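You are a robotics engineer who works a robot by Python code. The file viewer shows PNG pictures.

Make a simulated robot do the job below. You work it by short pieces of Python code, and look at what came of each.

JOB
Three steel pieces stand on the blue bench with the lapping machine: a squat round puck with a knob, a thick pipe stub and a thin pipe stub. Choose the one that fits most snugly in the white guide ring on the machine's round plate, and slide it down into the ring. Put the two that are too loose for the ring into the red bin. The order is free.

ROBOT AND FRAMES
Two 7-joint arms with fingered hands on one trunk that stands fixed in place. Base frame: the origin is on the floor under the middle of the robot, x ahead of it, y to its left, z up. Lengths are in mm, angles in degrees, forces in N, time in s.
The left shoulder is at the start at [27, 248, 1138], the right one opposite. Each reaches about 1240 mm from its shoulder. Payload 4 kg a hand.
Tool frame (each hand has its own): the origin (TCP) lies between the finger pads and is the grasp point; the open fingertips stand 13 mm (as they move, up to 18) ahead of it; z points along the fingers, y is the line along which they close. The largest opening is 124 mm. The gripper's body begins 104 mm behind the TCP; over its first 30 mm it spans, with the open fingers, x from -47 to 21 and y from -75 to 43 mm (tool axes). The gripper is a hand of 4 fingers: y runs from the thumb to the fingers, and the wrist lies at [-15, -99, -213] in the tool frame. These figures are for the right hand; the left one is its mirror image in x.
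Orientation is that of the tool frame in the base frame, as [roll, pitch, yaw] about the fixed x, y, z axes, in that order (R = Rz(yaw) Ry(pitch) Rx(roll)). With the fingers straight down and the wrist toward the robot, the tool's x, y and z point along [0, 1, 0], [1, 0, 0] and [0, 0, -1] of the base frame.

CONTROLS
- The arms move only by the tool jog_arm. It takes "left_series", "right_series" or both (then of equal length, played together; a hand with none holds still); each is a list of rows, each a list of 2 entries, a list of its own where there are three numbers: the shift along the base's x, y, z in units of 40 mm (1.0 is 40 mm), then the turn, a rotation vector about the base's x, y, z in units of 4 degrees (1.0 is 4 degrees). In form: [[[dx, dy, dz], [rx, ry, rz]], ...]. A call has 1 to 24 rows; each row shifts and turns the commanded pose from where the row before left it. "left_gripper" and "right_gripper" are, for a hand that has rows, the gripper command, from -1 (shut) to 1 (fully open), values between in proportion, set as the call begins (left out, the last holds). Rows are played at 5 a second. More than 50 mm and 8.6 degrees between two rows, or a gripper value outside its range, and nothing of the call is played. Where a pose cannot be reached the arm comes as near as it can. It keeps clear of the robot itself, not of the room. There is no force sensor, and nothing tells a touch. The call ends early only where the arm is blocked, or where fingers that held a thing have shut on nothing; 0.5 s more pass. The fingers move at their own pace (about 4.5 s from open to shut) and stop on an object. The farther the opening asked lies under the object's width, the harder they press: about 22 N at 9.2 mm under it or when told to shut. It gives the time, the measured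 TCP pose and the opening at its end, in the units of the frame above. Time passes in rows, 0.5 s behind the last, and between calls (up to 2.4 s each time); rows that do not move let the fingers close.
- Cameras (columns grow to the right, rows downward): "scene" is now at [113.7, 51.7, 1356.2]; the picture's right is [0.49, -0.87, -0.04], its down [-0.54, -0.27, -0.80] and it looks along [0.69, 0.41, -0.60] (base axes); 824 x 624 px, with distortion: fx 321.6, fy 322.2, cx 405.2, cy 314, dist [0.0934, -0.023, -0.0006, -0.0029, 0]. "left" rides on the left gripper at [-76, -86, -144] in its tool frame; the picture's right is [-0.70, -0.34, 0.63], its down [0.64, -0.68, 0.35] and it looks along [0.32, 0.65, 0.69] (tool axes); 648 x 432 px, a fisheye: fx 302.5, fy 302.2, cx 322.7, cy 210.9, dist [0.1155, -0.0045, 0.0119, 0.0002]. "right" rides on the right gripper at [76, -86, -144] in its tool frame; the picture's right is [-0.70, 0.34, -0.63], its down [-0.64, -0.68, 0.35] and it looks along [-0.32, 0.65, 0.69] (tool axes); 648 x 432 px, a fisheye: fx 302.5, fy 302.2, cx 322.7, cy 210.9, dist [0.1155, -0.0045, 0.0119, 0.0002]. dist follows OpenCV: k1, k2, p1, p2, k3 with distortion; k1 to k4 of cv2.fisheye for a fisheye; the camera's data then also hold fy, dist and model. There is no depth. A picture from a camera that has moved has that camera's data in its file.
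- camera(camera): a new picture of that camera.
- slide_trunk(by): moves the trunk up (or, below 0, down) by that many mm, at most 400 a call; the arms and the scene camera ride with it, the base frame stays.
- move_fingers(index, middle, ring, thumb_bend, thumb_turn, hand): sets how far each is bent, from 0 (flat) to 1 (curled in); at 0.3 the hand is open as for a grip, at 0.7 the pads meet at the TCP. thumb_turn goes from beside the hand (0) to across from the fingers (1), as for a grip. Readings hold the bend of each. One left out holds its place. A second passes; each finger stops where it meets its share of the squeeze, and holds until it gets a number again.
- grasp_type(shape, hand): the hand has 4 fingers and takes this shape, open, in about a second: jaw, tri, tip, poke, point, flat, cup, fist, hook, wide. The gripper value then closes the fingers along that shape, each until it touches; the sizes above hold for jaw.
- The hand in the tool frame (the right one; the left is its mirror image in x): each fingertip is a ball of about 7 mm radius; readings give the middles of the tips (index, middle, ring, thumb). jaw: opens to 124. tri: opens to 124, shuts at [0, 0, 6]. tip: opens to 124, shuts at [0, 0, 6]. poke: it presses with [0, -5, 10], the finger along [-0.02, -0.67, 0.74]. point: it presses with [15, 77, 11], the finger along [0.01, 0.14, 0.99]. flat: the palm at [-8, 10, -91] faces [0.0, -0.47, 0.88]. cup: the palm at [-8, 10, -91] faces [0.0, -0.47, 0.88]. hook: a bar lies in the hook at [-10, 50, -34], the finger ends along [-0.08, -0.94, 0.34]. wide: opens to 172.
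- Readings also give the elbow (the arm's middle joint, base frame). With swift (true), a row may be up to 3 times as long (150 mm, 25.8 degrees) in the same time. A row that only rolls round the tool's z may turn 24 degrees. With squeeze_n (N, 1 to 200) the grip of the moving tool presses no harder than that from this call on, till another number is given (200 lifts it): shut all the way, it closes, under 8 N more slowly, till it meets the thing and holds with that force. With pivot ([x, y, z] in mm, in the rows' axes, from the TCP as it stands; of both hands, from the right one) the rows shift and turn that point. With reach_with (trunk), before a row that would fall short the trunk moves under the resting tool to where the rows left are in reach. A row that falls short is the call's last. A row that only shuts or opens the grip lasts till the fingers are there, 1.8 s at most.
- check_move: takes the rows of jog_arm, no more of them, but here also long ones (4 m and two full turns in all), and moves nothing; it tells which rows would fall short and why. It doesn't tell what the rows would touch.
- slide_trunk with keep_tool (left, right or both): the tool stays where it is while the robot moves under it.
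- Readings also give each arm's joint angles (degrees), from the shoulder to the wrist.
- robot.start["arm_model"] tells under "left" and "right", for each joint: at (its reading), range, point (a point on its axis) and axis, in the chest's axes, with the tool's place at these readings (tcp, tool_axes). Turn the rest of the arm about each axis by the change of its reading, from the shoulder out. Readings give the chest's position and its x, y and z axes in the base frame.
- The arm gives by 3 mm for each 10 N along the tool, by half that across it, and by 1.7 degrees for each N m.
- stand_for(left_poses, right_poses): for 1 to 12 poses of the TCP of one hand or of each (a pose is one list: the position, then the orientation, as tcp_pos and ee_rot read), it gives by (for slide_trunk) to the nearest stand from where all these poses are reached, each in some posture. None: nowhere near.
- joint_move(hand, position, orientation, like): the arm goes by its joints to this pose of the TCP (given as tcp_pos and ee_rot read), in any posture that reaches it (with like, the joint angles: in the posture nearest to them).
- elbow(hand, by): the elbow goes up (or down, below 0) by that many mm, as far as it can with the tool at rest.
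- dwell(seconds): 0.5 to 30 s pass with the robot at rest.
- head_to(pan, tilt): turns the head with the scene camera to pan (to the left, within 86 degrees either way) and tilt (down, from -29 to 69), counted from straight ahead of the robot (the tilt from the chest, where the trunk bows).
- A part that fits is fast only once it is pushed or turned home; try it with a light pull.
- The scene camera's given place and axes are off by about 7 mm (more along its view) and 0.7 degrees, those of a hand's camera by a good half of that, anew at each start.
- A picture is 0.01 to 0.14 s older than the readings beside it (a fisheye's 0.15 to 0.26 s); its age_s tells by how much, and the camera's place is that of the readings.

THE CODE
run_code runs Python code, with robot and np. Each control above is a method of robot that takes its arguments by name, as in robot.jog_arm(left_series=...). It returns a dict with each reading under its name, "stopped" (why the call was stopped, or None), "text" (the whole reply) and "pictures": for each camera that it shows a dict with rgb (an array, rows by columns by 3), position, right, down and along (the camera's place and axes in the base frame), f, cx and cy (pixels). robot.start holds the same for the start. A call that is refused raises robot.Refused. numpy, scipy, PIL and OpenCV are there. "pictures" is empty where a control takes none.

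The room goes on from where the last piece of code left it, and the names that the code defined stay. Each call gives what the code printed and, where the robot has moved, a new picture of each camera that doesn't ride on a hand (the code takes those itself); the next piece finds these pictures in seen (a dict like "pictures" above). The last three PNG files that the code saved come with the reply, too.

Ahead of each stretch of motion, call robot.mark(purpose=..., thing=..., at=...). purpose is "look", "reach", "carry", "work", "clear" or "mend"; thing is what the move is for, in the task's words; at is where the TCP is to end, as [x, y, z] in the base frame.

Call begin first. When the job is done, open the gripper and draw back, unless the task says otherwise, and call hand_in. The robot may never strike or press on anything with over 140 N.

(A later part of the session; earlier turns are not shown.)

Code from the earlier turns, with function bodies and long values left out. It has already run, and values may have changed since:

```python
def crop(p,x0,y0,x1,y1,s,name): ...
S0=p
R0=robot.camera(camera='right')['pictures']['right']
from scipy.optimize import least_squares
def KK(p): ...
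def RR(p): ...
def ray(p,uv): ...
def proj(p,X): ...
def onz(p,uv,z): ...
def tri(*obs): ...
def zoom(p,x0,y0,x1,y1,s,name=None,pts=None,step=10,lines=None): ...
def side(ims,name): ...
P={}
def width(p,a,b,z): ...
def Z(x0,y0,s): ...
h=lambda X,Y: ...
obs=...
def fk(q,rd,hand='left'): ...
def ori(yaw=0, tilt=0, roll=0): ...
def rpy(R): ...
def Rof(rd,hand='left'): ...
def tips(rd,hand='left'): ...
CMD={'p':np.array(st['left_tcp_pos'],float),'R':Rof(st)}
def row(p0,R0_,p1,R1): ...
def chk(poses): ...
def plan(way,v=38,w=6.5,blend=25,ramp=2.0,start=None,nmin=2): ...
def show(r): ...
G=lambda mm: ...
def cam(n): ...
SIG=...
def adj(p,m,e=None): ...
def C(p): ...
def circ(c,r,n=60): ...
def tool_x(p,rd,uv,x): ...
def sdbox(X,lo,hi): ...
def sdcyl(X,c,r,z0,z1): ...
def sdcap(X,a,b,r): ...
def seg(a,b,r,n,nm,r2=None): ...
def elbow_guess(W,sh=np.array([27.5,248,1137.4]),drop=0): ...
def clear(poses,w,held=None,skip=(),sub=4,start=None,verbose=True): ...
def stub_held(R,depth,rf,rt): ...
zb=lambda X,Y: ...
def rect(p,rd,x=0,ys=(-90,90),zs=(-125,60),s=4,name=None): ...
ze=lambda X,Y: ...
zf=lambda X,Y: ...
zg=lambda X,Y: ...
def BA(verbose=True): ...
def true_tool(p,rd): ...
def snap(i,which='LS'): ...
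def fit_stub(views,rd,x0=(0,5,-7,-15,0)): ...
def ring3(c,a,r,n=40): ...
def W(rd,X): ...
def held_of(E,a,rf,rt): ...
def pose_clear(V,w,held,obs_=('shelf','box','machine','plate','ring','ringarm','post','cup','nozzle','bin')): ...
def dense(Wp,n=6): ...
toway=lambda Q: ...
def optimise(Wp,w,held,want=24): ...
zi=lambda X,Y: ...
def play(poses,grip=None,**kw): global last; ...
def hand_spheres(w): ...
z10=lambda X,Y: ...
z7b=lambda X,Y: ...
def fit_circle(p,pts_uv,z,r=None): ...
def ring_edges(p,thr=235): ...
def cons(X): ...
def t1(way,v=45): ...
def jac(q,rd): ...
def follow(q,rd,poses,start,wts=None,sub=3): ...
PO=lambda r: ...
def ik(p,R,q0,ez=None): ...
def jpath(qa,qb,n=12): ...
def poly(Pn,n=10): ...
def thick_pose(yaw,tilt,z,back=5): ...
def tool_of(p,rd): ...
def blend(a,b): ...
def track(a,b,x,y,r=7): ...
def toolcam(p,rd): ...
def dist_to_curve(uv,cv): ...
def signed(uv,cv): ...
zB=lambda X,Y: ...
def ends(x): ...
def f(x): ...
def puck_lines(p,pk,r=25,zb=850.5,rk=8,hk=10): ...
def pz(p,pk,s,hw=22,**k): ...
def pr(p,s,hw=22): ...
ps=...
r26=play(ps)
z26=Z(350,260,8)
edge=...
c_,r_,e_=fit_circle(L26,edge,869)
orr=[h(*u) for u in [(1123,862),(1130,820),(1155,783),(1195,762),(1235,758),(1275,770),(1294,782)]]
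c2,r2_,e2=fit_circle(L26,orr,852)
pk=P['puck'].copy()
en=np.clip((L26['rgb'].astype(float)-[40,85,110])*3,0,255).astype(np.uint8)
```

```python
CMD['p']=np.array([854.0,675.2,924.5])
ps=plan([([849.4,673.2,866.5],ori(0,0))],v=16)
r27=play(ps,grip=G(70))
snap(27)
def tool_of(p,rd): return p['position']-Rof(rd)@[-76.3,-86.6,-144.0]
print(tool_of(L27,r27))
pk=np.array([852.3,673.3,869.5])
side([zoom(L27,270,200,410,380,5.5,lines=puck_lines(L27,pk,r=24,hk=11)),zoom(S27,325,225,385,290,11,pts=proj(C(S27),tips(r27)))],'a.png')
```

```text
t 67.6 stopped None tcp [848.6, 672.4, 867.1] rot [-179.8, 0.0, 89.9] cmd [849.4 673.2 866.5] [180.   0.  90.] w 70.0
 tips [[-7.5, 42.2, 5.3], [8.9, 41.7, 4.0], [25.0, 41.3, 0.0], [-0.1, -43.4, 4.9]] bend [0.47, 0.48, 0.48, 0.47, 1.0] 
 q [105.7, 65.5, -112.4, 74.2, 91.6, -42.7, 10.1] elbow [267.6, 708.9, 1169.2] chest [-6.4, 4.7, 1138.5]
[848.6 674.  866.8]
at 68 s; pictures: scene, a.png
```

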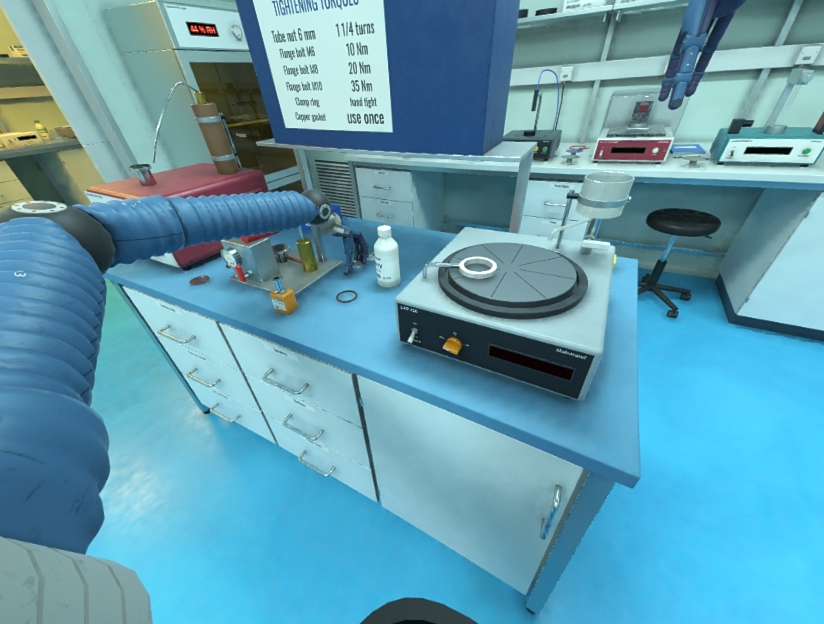

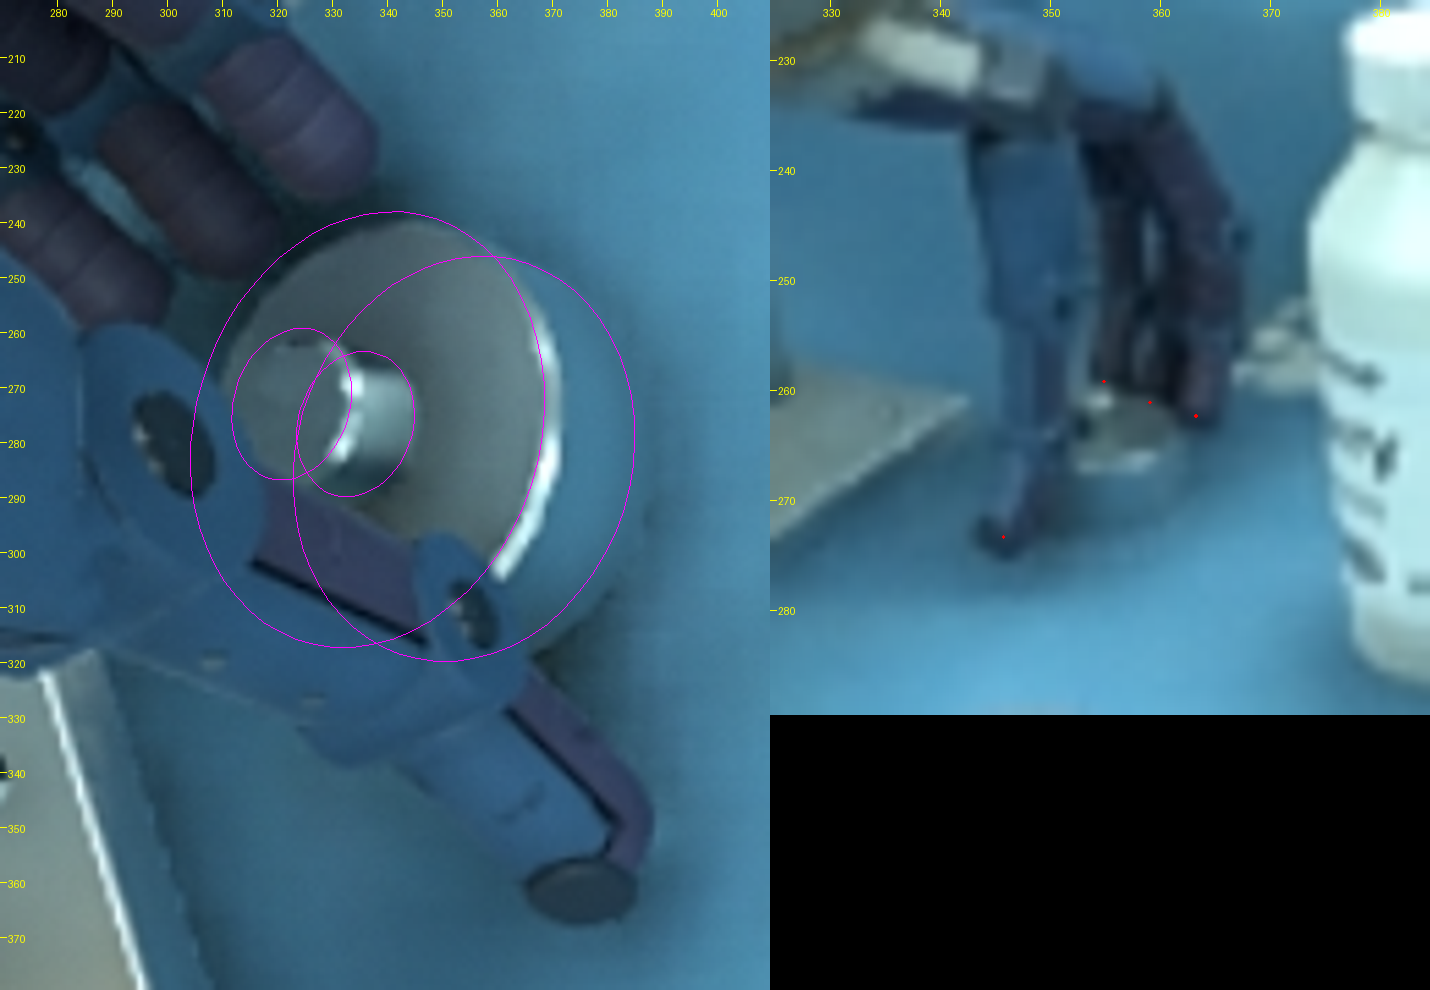

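```python
r28=play([(CMD['p'],CMD['R'])]*3,grip=-1)
snap(28)
print(tool_of(L28,r28))
side([zoom(L28,270,200,410,380,5.5,lines=puck_lines(L28,pk,r=24,hk=11)),zoom(S28,325,225,385,290,11,pts=proj(C(S28),tips(r28)))],'a.png')
```

```text
t 69.4 stopped None tcp [849.7, 672.2, 869.4] rot [-179.9, 0.1, 89.9] cmd [849.4 673.2 866.5] [180.   0.  90.] w 48.4
 tips [[-7.9, 30.9, 5.1], [9.3, 31.1, 4.5], [24.9, 24.8, -0.3], [0.7, -29.8, 7.8]] bend [0.55, 0.54, 0.59, 0.54, 1.0] 
 q [105.7, 65.5, -112.3, 74.2, 91.6, -42.7, 10.1] elbow [267.6, 708.9, 1169.2] chest [-6.9, 4.5, 1138.6]
[847.3 672.8 867.5]
at 69 s; pictures: scene, a.png
```

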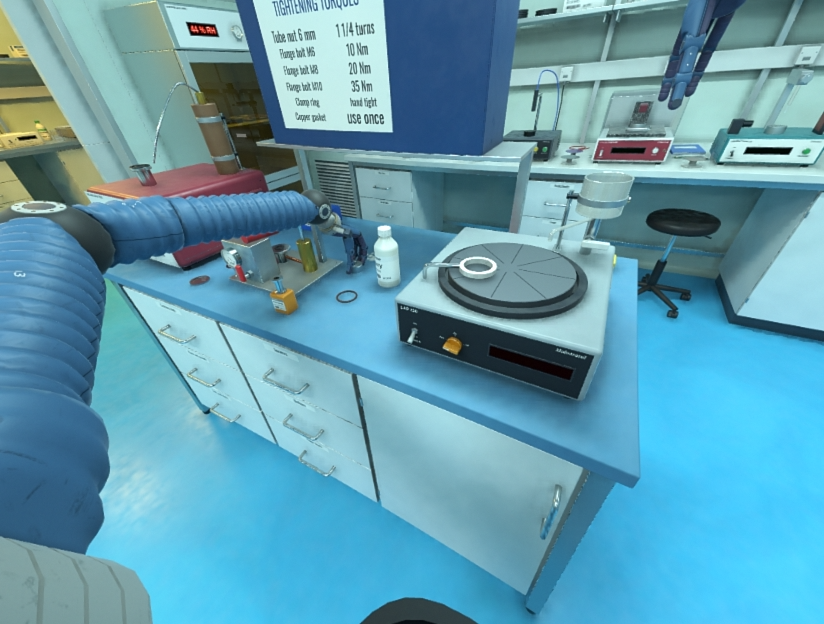

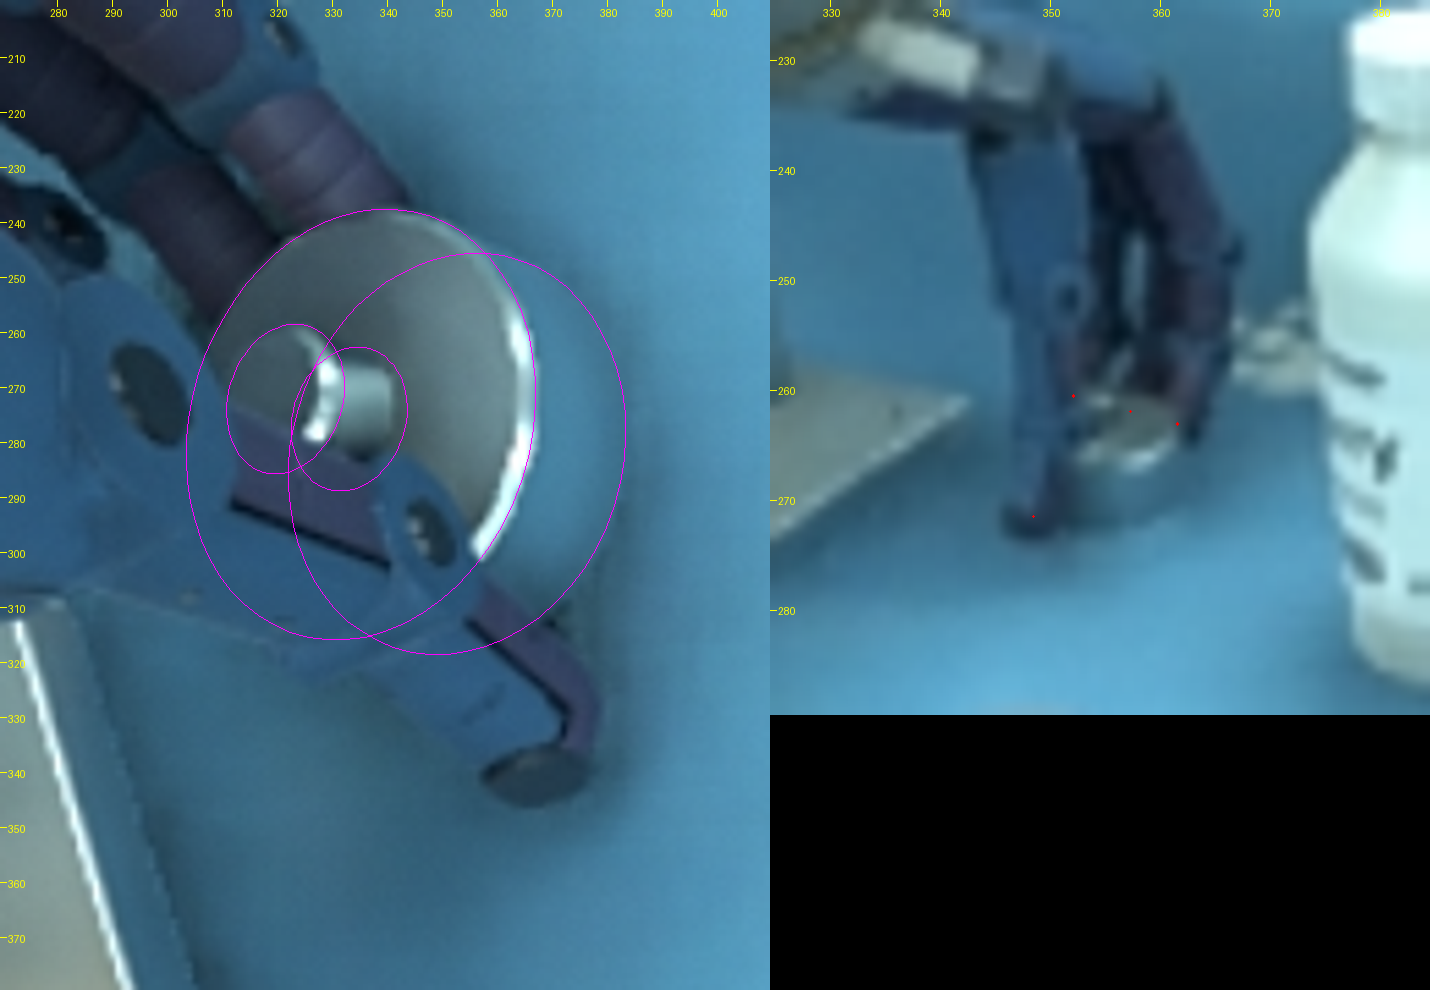

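```python
robot.mark(purpose='carry',thing='puck with a knob',at=[715,231,1040])
ps=plan([(CMD['p']+[0,0,22],CMD['R'])],v=3.4)
r29=play(ps)
snap(29)
side([zoom(L28,270,200,410,380,5.2),zoom(L29,270,200,410,380,5.2)],'a.png')
side([zoom(blend(L28,L29),270,200,410,380,5.2),zoom(S29,325,220,385,285,11)],'b.png')
for n_,xy in dict(iDIP=(321,207),tMCP=(296,271),tIP=(348,296),knob=(333,272),edge=(352,242)).items(): print(n_,track(L28,L29,*xy))
```

```text
t 71.5 stopped None tcp [847.8, 672.8, 889.4] rot [-179.8, 0.1, 89.9] cmd [849.4 673.2 888.5] [180.   0.  90.] w 47.7
 tips [[-7.9, 30.9, 5.1], [9.3, 31.1, 4.5], [24.9, 24.8, -0.3], [-0.3, -28.7, 8.3]] bend [0.54, 0.54, 0.59, 0.54, 1.0] 
 q [106.9, 66.0, -111.3, 74.9, 91.2, -44.9, 10.3] elbow [264.7, 710.9, 1176.3] chest [-6.2, 5.0, 1138.6]
iDIP ([0.25, -0.5], 0.9)
tMCP ([0.5, -0.12], 0.98)
tIP ([0.38, -1.0], 0.93)
knob ([0.38, -1.12], 0.96)
edge ([1.12, -0.38], 0.92)
at 72 s; pictures: scene, a.png, b.png
```

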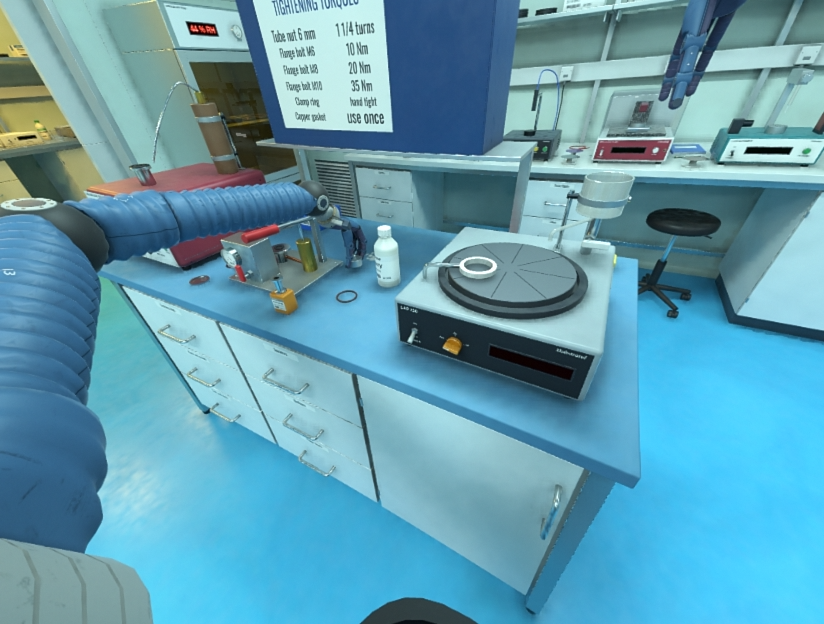

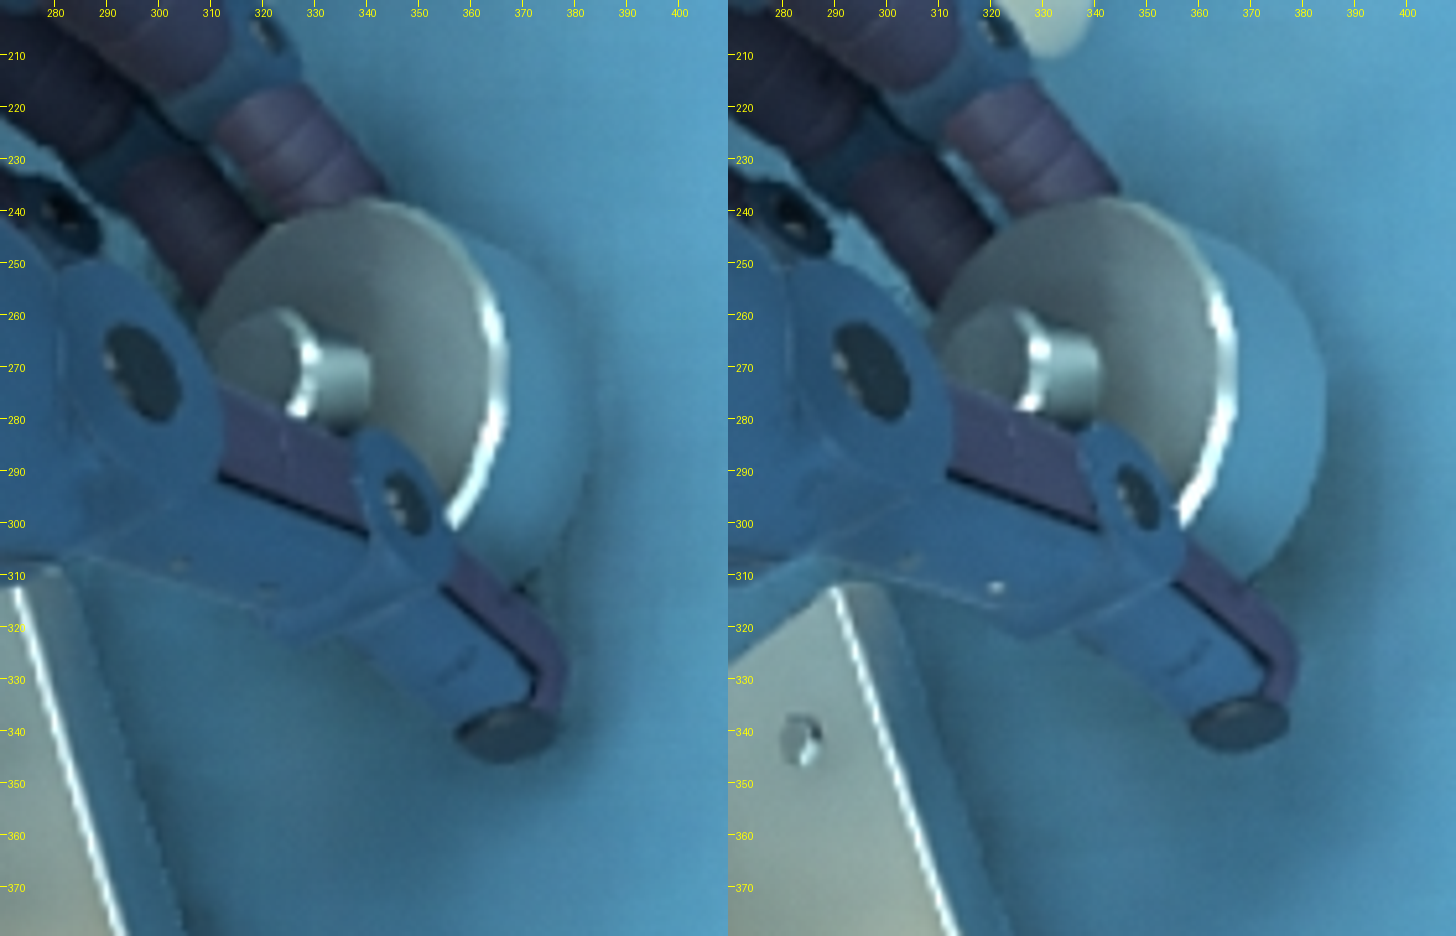

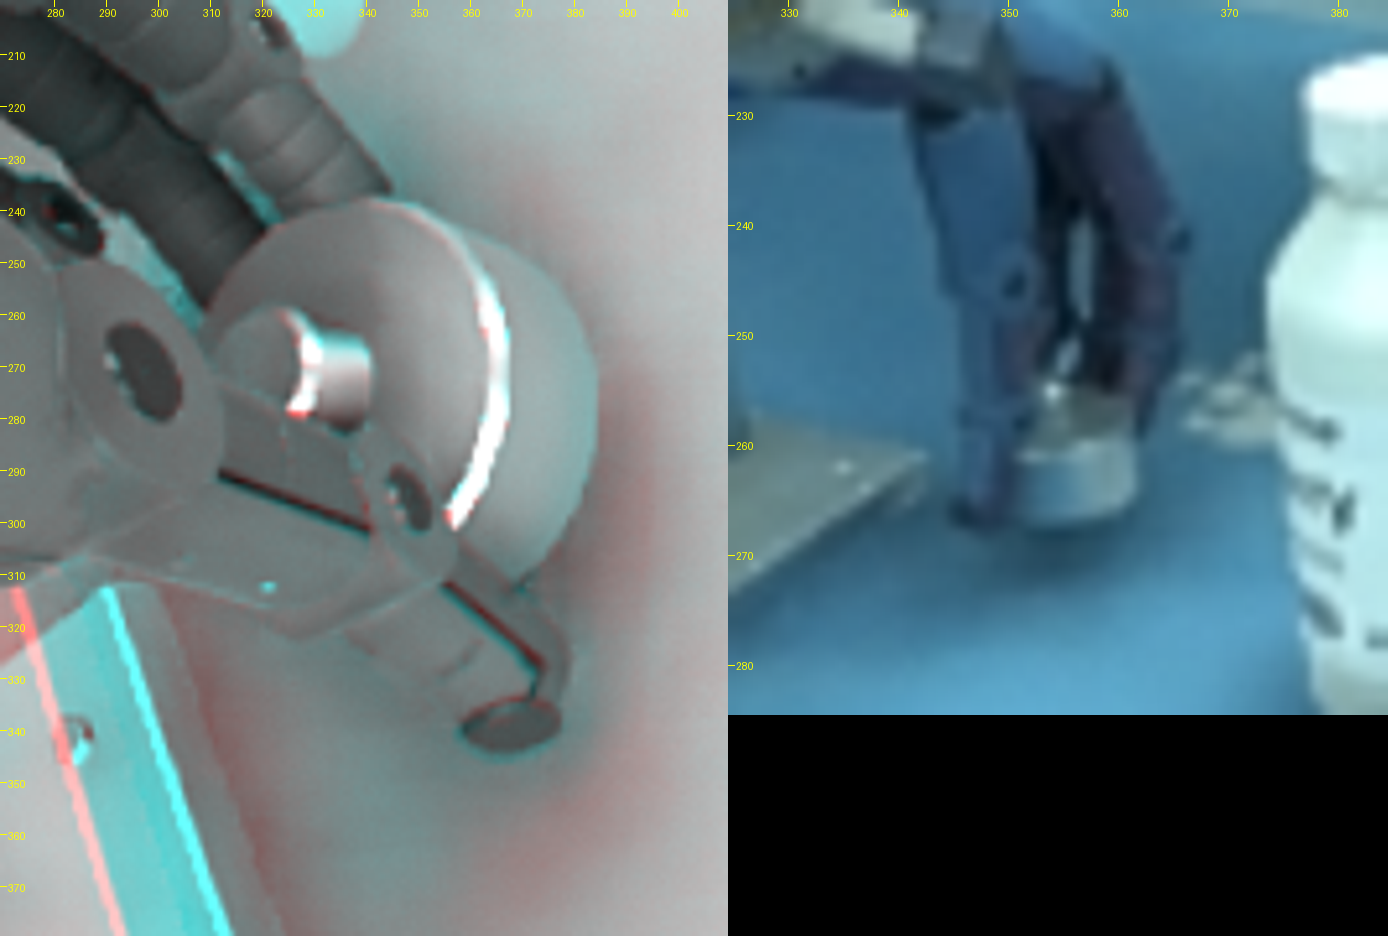

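```python
rd=r29;CMD['p']=np.array([848.4,673.,889.]);c0=CMD['p'].copy()
Hp=[(q,2,'held') for z in (-1,15) for q in circ([0,4.5,z],22,13)]
Rr=ori(-10,0);RG=P['ring'].copy()
hov=np.r_[(RG-Rr@[0,4.5,0])[:2],1056]
way=[(c0+[-8,-2,45],ori(0,0)),([785,655,1000],ori(-2,0)),([722,570,1060],ori(-5,0)),([714,400,1080],ori(-8,0)),(hov+[0,12,24],Rr),(hov,Rr)]
ps=plan(way,v=34,blend=22,ramp=3.5);print(len(ps));b=clear(ps,48,Hp)
o=follow(rd['left_joint angles'],rd,ps,PO(rd));print(o[-1],min(e[2] for q,e in o))
assert 'every row' in chk(ps)['text'] and min(v[0] for v in b.values())>10
r30=play(ps)
snap(30);print(tool_of(L30,r30))
zoom(L30,270,190,450,380,5.5,'a.png',lines=[proj(C(L30),circ(RG,r)) for r in (29.5,38)])
zoom(S30,440,215,520,295,11,'b.png',pts=proj(C(S30),tips(r30)))
zoom(blend(L29,L30),270,200,410,380,4,'c.png')
for n_,xy in dict(iDIP=(321,207),tMCP=(296,271),tIP=(348,296),knob=(333,272),edge=(352,242)).items(): print(n_,track(L29,L30,*xy))
```

```text
22
{'ring': (12.0, 'held', 21), 'ringarm': (16.3, 'held', 21), 'plate': (27.0, 'held', 21), 'pump': (37.6, 'held', 0), 'bottle': (51.6, 'fing', 7), 'machine': (52.0, 'held', 21)} reach 846
(array([ 121.2,   54. , -106.2,  114.7,   76.5,  -65.3,   55.2]), array([ 332.4,  649.3, 1276.8])) 1176.7638977796234
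t 76.6 stopped None tcp [714.0, 228.5, 1056.5] rot [-179.7, 0.2, 80.1] cmd [ 713.   230.8 1056. ] [180.   0.  80.] w 45.8
 tips [[-7.9, 30.9, 5.1], [9.3, 31.1, 4.5], [24.9, 24.8, -0.3], [0.9, -29.8, 6.6]] bend [0.54, 0.54, 0.59, 0.55, 1.0] 
 q [121.1, 54.0, -106.3, 114.6, 76.5, -65.3, 55.4] elbow [328.7, 647.8, 1276.1] chest [-7.7, 2.8, 1138.0]
[ 714.5  228.4 1058. ]
iDIP ([0.12, -0.12], 0.97)
tMCP ([-0.62, -2.62], 0.91)
tIP ([-0.38, -1.88], 0.79)
knob ([0.25, -0.62], 0.91)
edge ([-6.0, 6.0], 0.54)
at 77 s; pictures: scene, a.png, b.png, c.png
```

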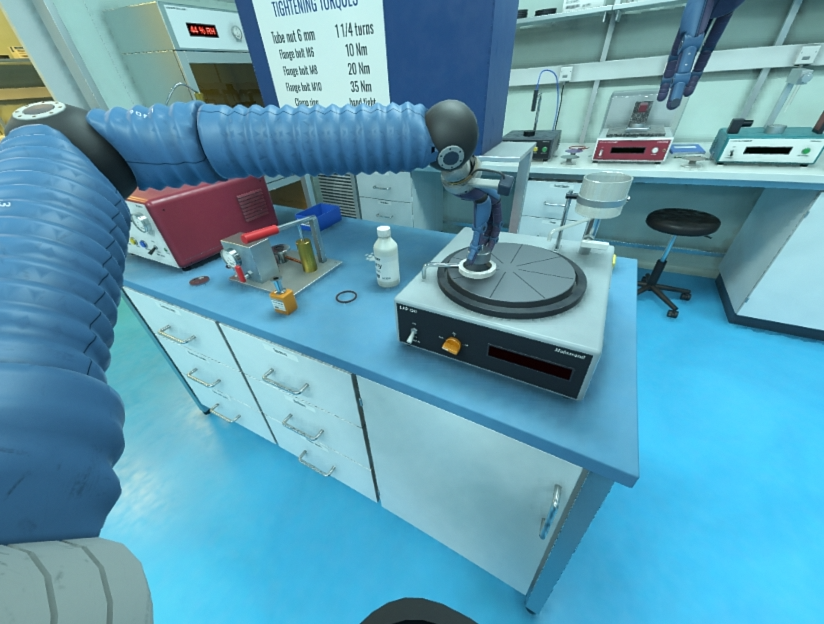

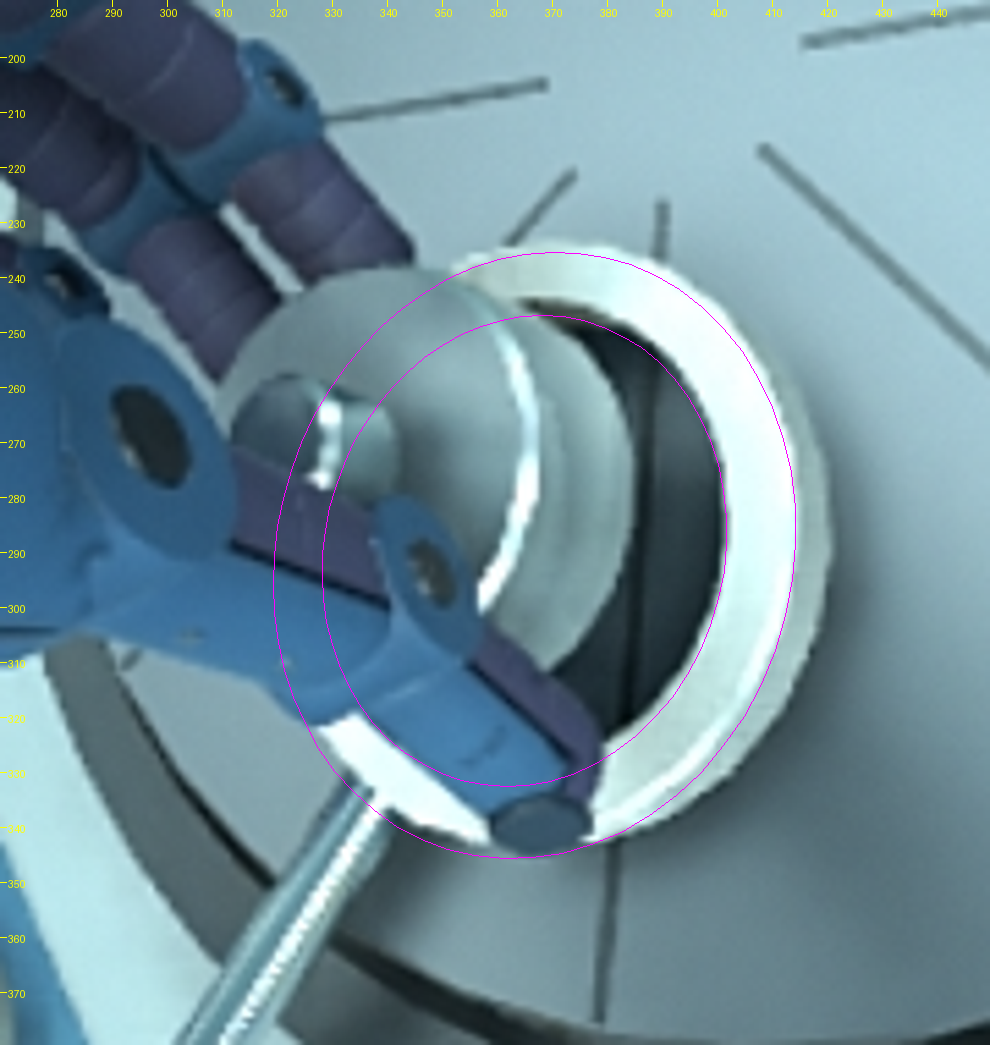

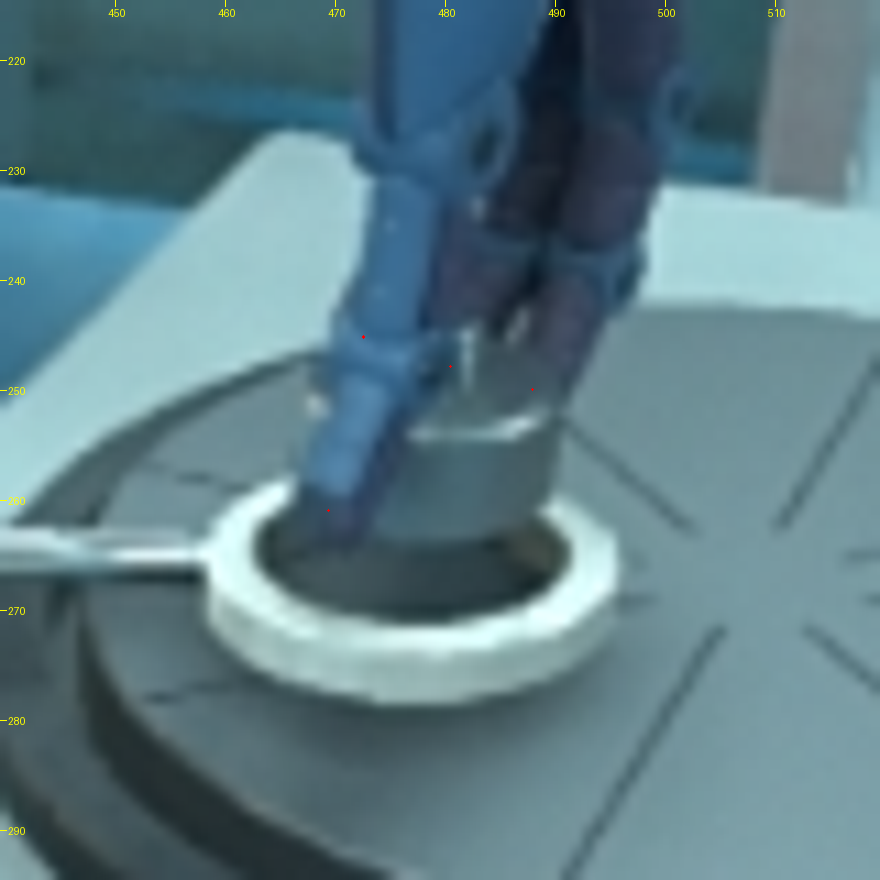

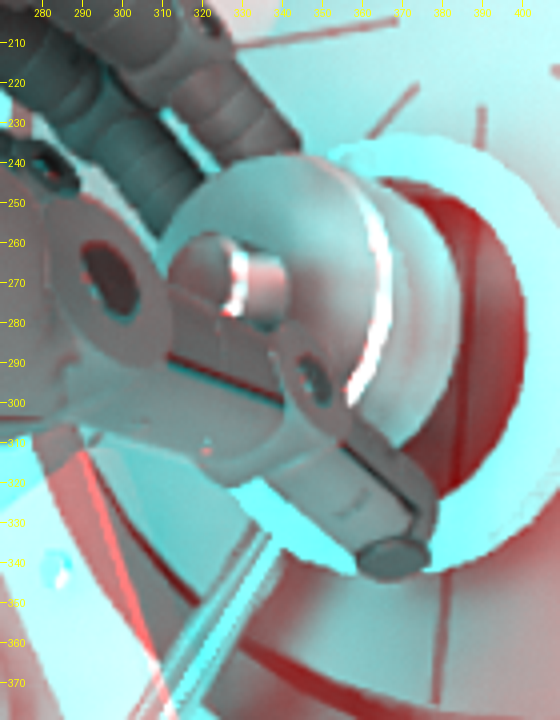

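```python
z30=Z(270,190,5.5);zS=Z(440,215,11);t30=tool_of(L30,r30)
ri=fit_circle(L30,[z30(*u) for u in [(520,298),(600,310),(660,355),(705,425),(725,520),(712,620),(675,695),(620,738),(357,712)]],RG[2])
ro=fit_circle(L30,[z30(*u) for u in [(450,265),(500,247),(560,239),(630,250),(700,290),(320,735),(400,825),(470,843)]],RG[2])
def fit_c(p,pts,z,r):
    X=onz(C(p),pts,z)[:,:2];s=least_squares(lambda v:np.hypot(*(X-v).T)-r,RG[:2]);return s.x,np.round(s.fun,1)
pb_=fit_c(L30,[z30(*u) for u in [(570,340),(610,390),(632,460),(628,540),(600,615),(560,665)]],t30[2]-15.7,24)
pt_=fit_c(L30,[z30(*u) for u in [(225,375),(285,297),(345,272),(400,266),(470,290),(520,355),(540,440),(528,530),(490,605)]],t30[2]+1.5,24)
print(ri,ro,pb_,pt_,sep='\n')
rs=fit_c(S30,[zS(*u) for u in [(253,555),(280,590),(340,615),(420,623),(500,610),(550,587),(571,555),(545,513),(290,510)]],RG[2],29.3)
for zb in (1039,1041,1043): print(zb,rs[0],fit_c(S30,[zS(*u) for u in [(375,533),(430,542),(490,535),(530,518),(548,492)]],zb,24))
```

```text
(array([ 719.1,  230.2, 1026.2]), np.float64(30.601418301525104), np.float64(0.3863003948535872))
(array([ 718.4,  229. , 1026.2]), np.float64(38.34120984337597), np.float64(0.31468098510833514))
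(array([717.6, 227.3]), array([ 0. , -0. ,  0. , -0.1,  0. ,  0. ]))
(array([719.3, 228. ]), array([-0.1,  0.6, -0.2, -0.3,  0.1, -0. ,  0.1,  0.1, -0.1]))
1039 [720.3 229.2] (array([723.2, 229.3]), array([-0.9,  0.5,  0.4,  0.1, -0.6]))
1041 [720.3 229.2] (array([719.5, 228.3]), array([-0.9,  0.5,  0.5,  0.1, -0.7]))
1043 [720.3 229.2] (array([715.7, 227.3]), array([-1. ,  0.5,  0.5,  0.1, -0.7]))
at 77 s; pictures: none, as the robot has not moved
```

```python
g=CMD['p']+[0.6,1.5,-17.0]
ps=plan([(g+[0,0,9],ori(-10,-1)),(g,ori(-10,-2))],v=6,blend=3)
r31=play(ps)
snap(31);print(tool_of(L31,r31))
side([zoom(L31,270,190,430,380,4.5),zoom(S31,440,220,520,295,9)],'a.png')
for n_,xy in dict(iDIP=(321,207),tMCP=(296,269),tIP=(348,294),knob=(333,272)).items(): print(n_,track(L30,L31,*xy))
```

```text
t 77.7 stopped None tcp [715.8, 231.5, 1040.0] rot [-178.0, 0.1, 79.9] cmd [ 713.6  232.3 1039. ] [-178.    0.   80.] w 45.8
 tips [[-7.9, 30.9, 5.1], [9.3, 31.1, 4.5], [24.9, 24.8, -0.3], [0.9, -29.8, 6.6]] bend [0.54, 0.54, 0.59, 0.55, 1.0] 
 q [120.6, 53.8, -107.7, 114.0, 77.2, -64.7, 54.5] elbow [331.6, 643.3, 1274.5] chest [-7.6, 2.8, 1137.6]
[ 715.2  232.4 1039.1]
iDIP ([0.0, 0.0], 0.99)
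tMCP ([0.0, 0.0], 0.99)
tIP ([0.0, 0.0], 0.96)
knob ([0.0, 0.12], 0.99)
at 78 s; pictures: scene, a.png
```

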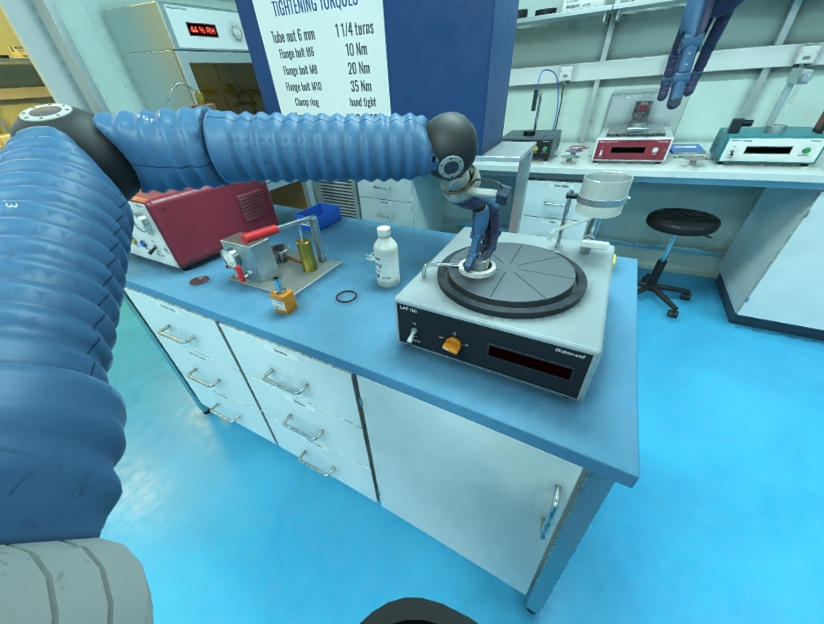

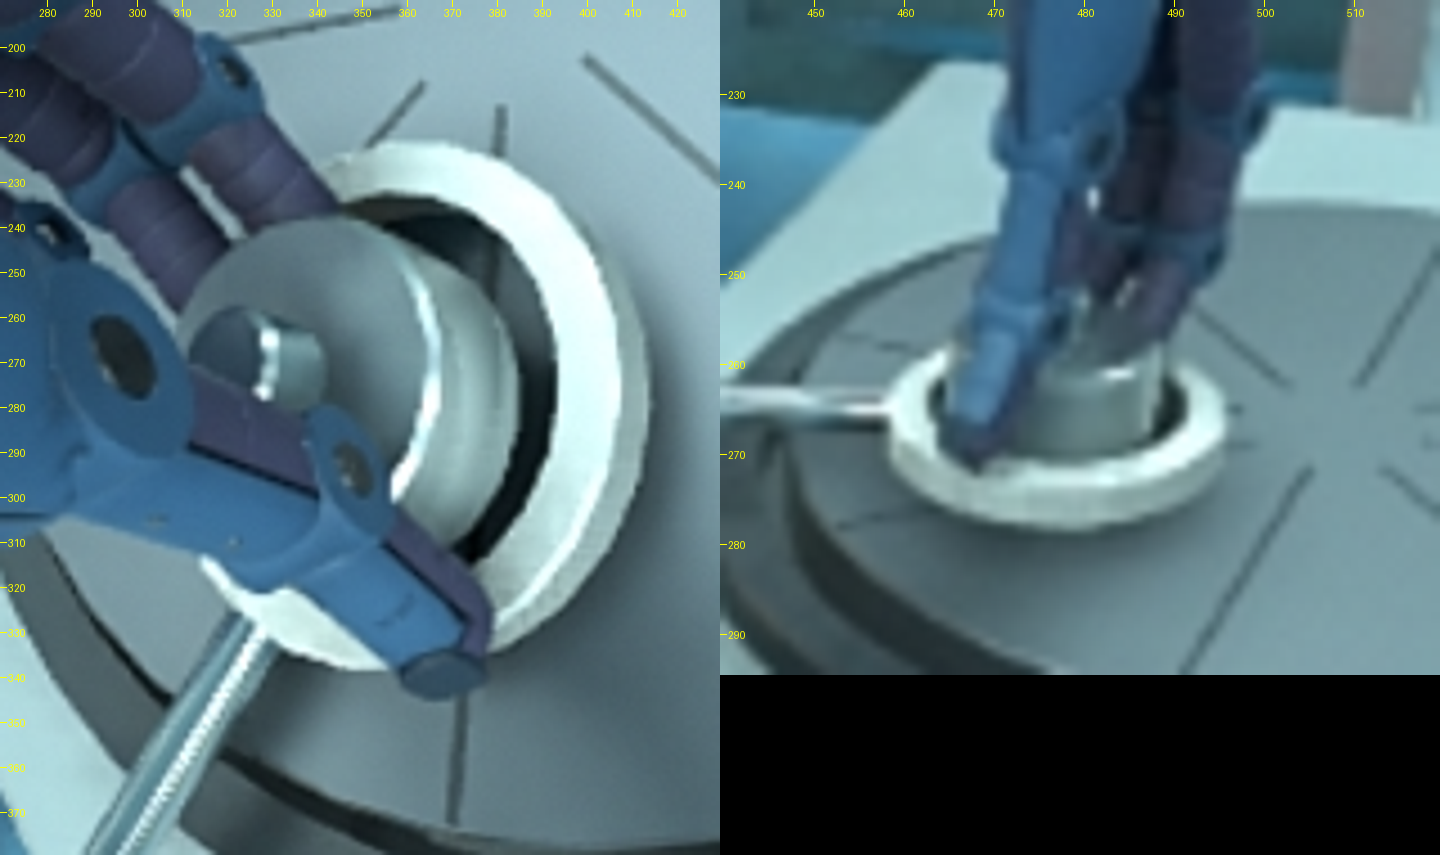

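```python
robot.mark(purpose='clear',thing='puck with a knob',at=[600,330,1180])
r32=play([(CMD['p'],CMD['R'])],grip=G(64))
snap(32)
side([zoom(L32,270,190,430,380,4.5),zoom(S32,440,220,520,295,9)],'a.png')
```

```text
t 79.4 stopped None tcp [714.6, 233.2, 1039.6] rot [-178.0, 0.1, 79.9] cmd [ 713.6  232.3 1039. ] [-178.    0.   80.] w 65.6
 tips [[-7.8, 40.3, 5.1], [9.5, 38.8, 4.4], [25.3, 40.0, 0.0], [-0.4, -40.4, 6.4]] bend [0.49, 0.5, 0.49, 0.49, 1.0] 
 q [120.6, 53.8, -107.6, 114.1, 77.1, -64.7, 54.6] elbow [333.9, 646.1, 1275.7] chest [-7.9, 2.8, 1137.7]
at 79 s; pictures: scene, a.png
```

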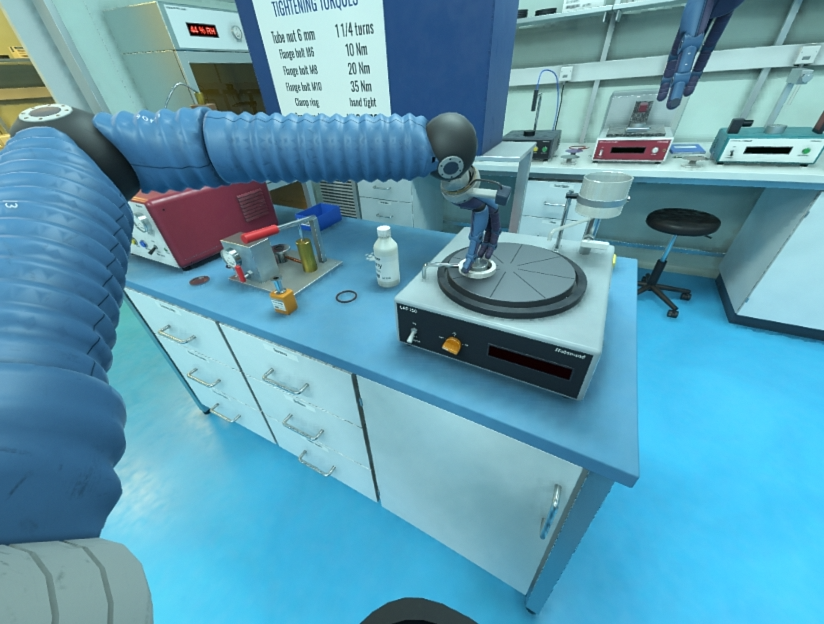

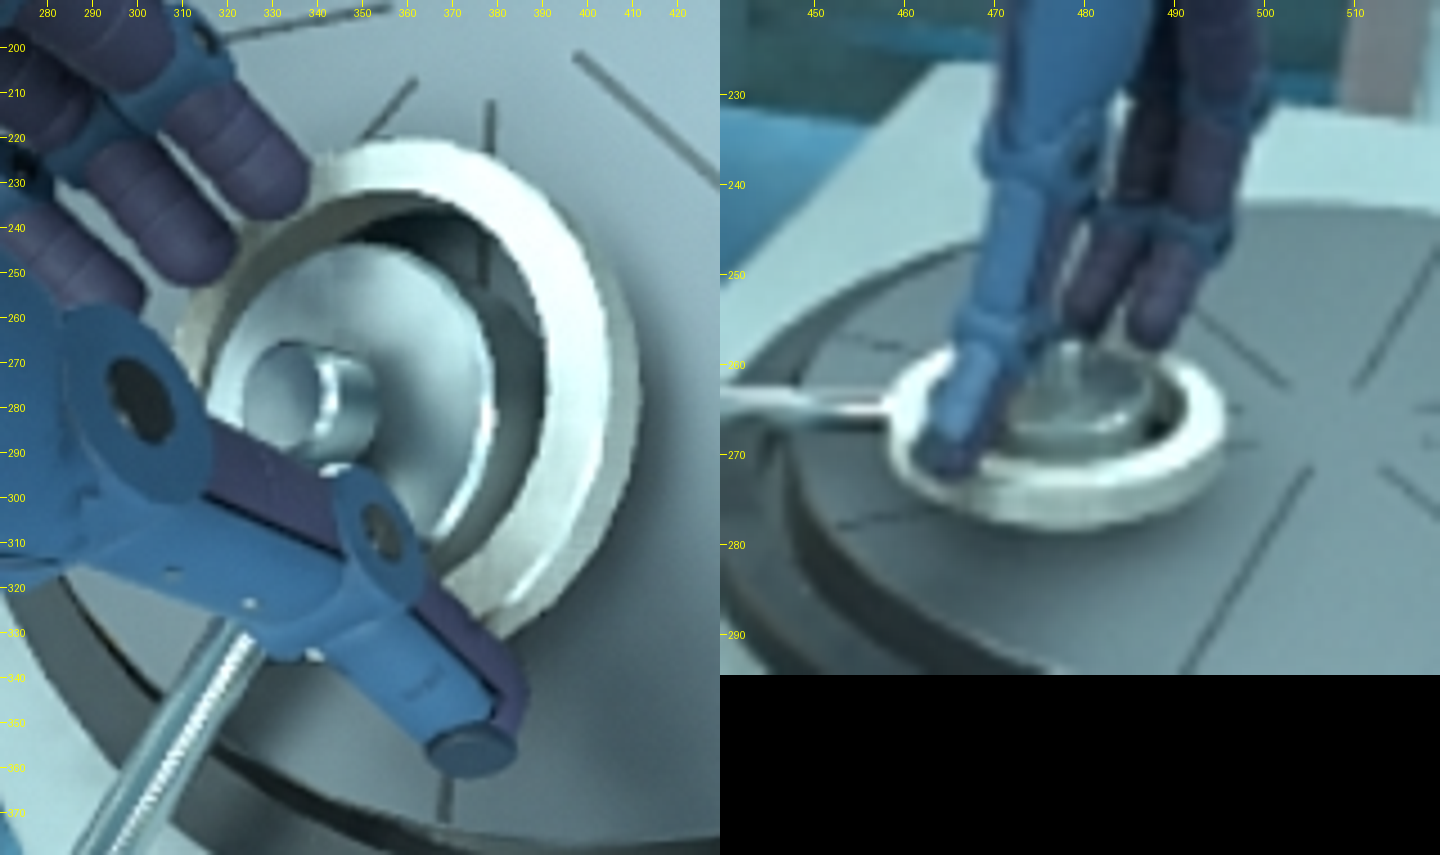

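```python
c0=CMD['p'].copy()
ps=plan([(c0+[0,0,60],ori(-10,0)),([620,380,1190],ori(-5,0))],v=32,blend=20);_=clear(ps,124,skip=('ring','ringarm','plate'))
assert 'every row' in chk(ps)['text']
r33=play(ps,grip=1)
snap(33,'LSR')
zoom(L33,0,0,648,432,2,'a.png',step=50)
u=proj(C(L33),RG).round().astype(int)
side([zoom(L33,u[0]-45,u[1]-40,u[0]+45,u[1]+40,8),zoom(S33,445,240,510,295,11)],'b.png');print(u)
side([zoom(blend(S0,S33),160,160,660,420,2),zoom(R33,60,80,200,200,4)],'c.png')
```

```text
{'machine': (39.7, 'fing', 0)} reach 614
t 81.9 stopped None tcp [623.5, 378.7, 1190.1] rot [-180.0, -0.1, 85.0] cmd [ 620.  380. 1190.] [-180.    0.   85.] w 118.9
 tips [[-8.3, 69.4, 5.0], [8.5, 68.9, 4.6], [24.9, 69.8, 0.4], [-0.2, -67.9, 2.2]] bend [0.3, 0.3, 0.3, 0.33, 0.98] 
 q [133.1, 70.0, -101.3, 117.6, 87.6, -78.8, 43.3] elbow [198.1, 725.9, 1265.2] chest [-7.0, 3.8, 1137.6]
[478 153]
at 82 s; pictures: scene, a.png, b.png, c.png
```

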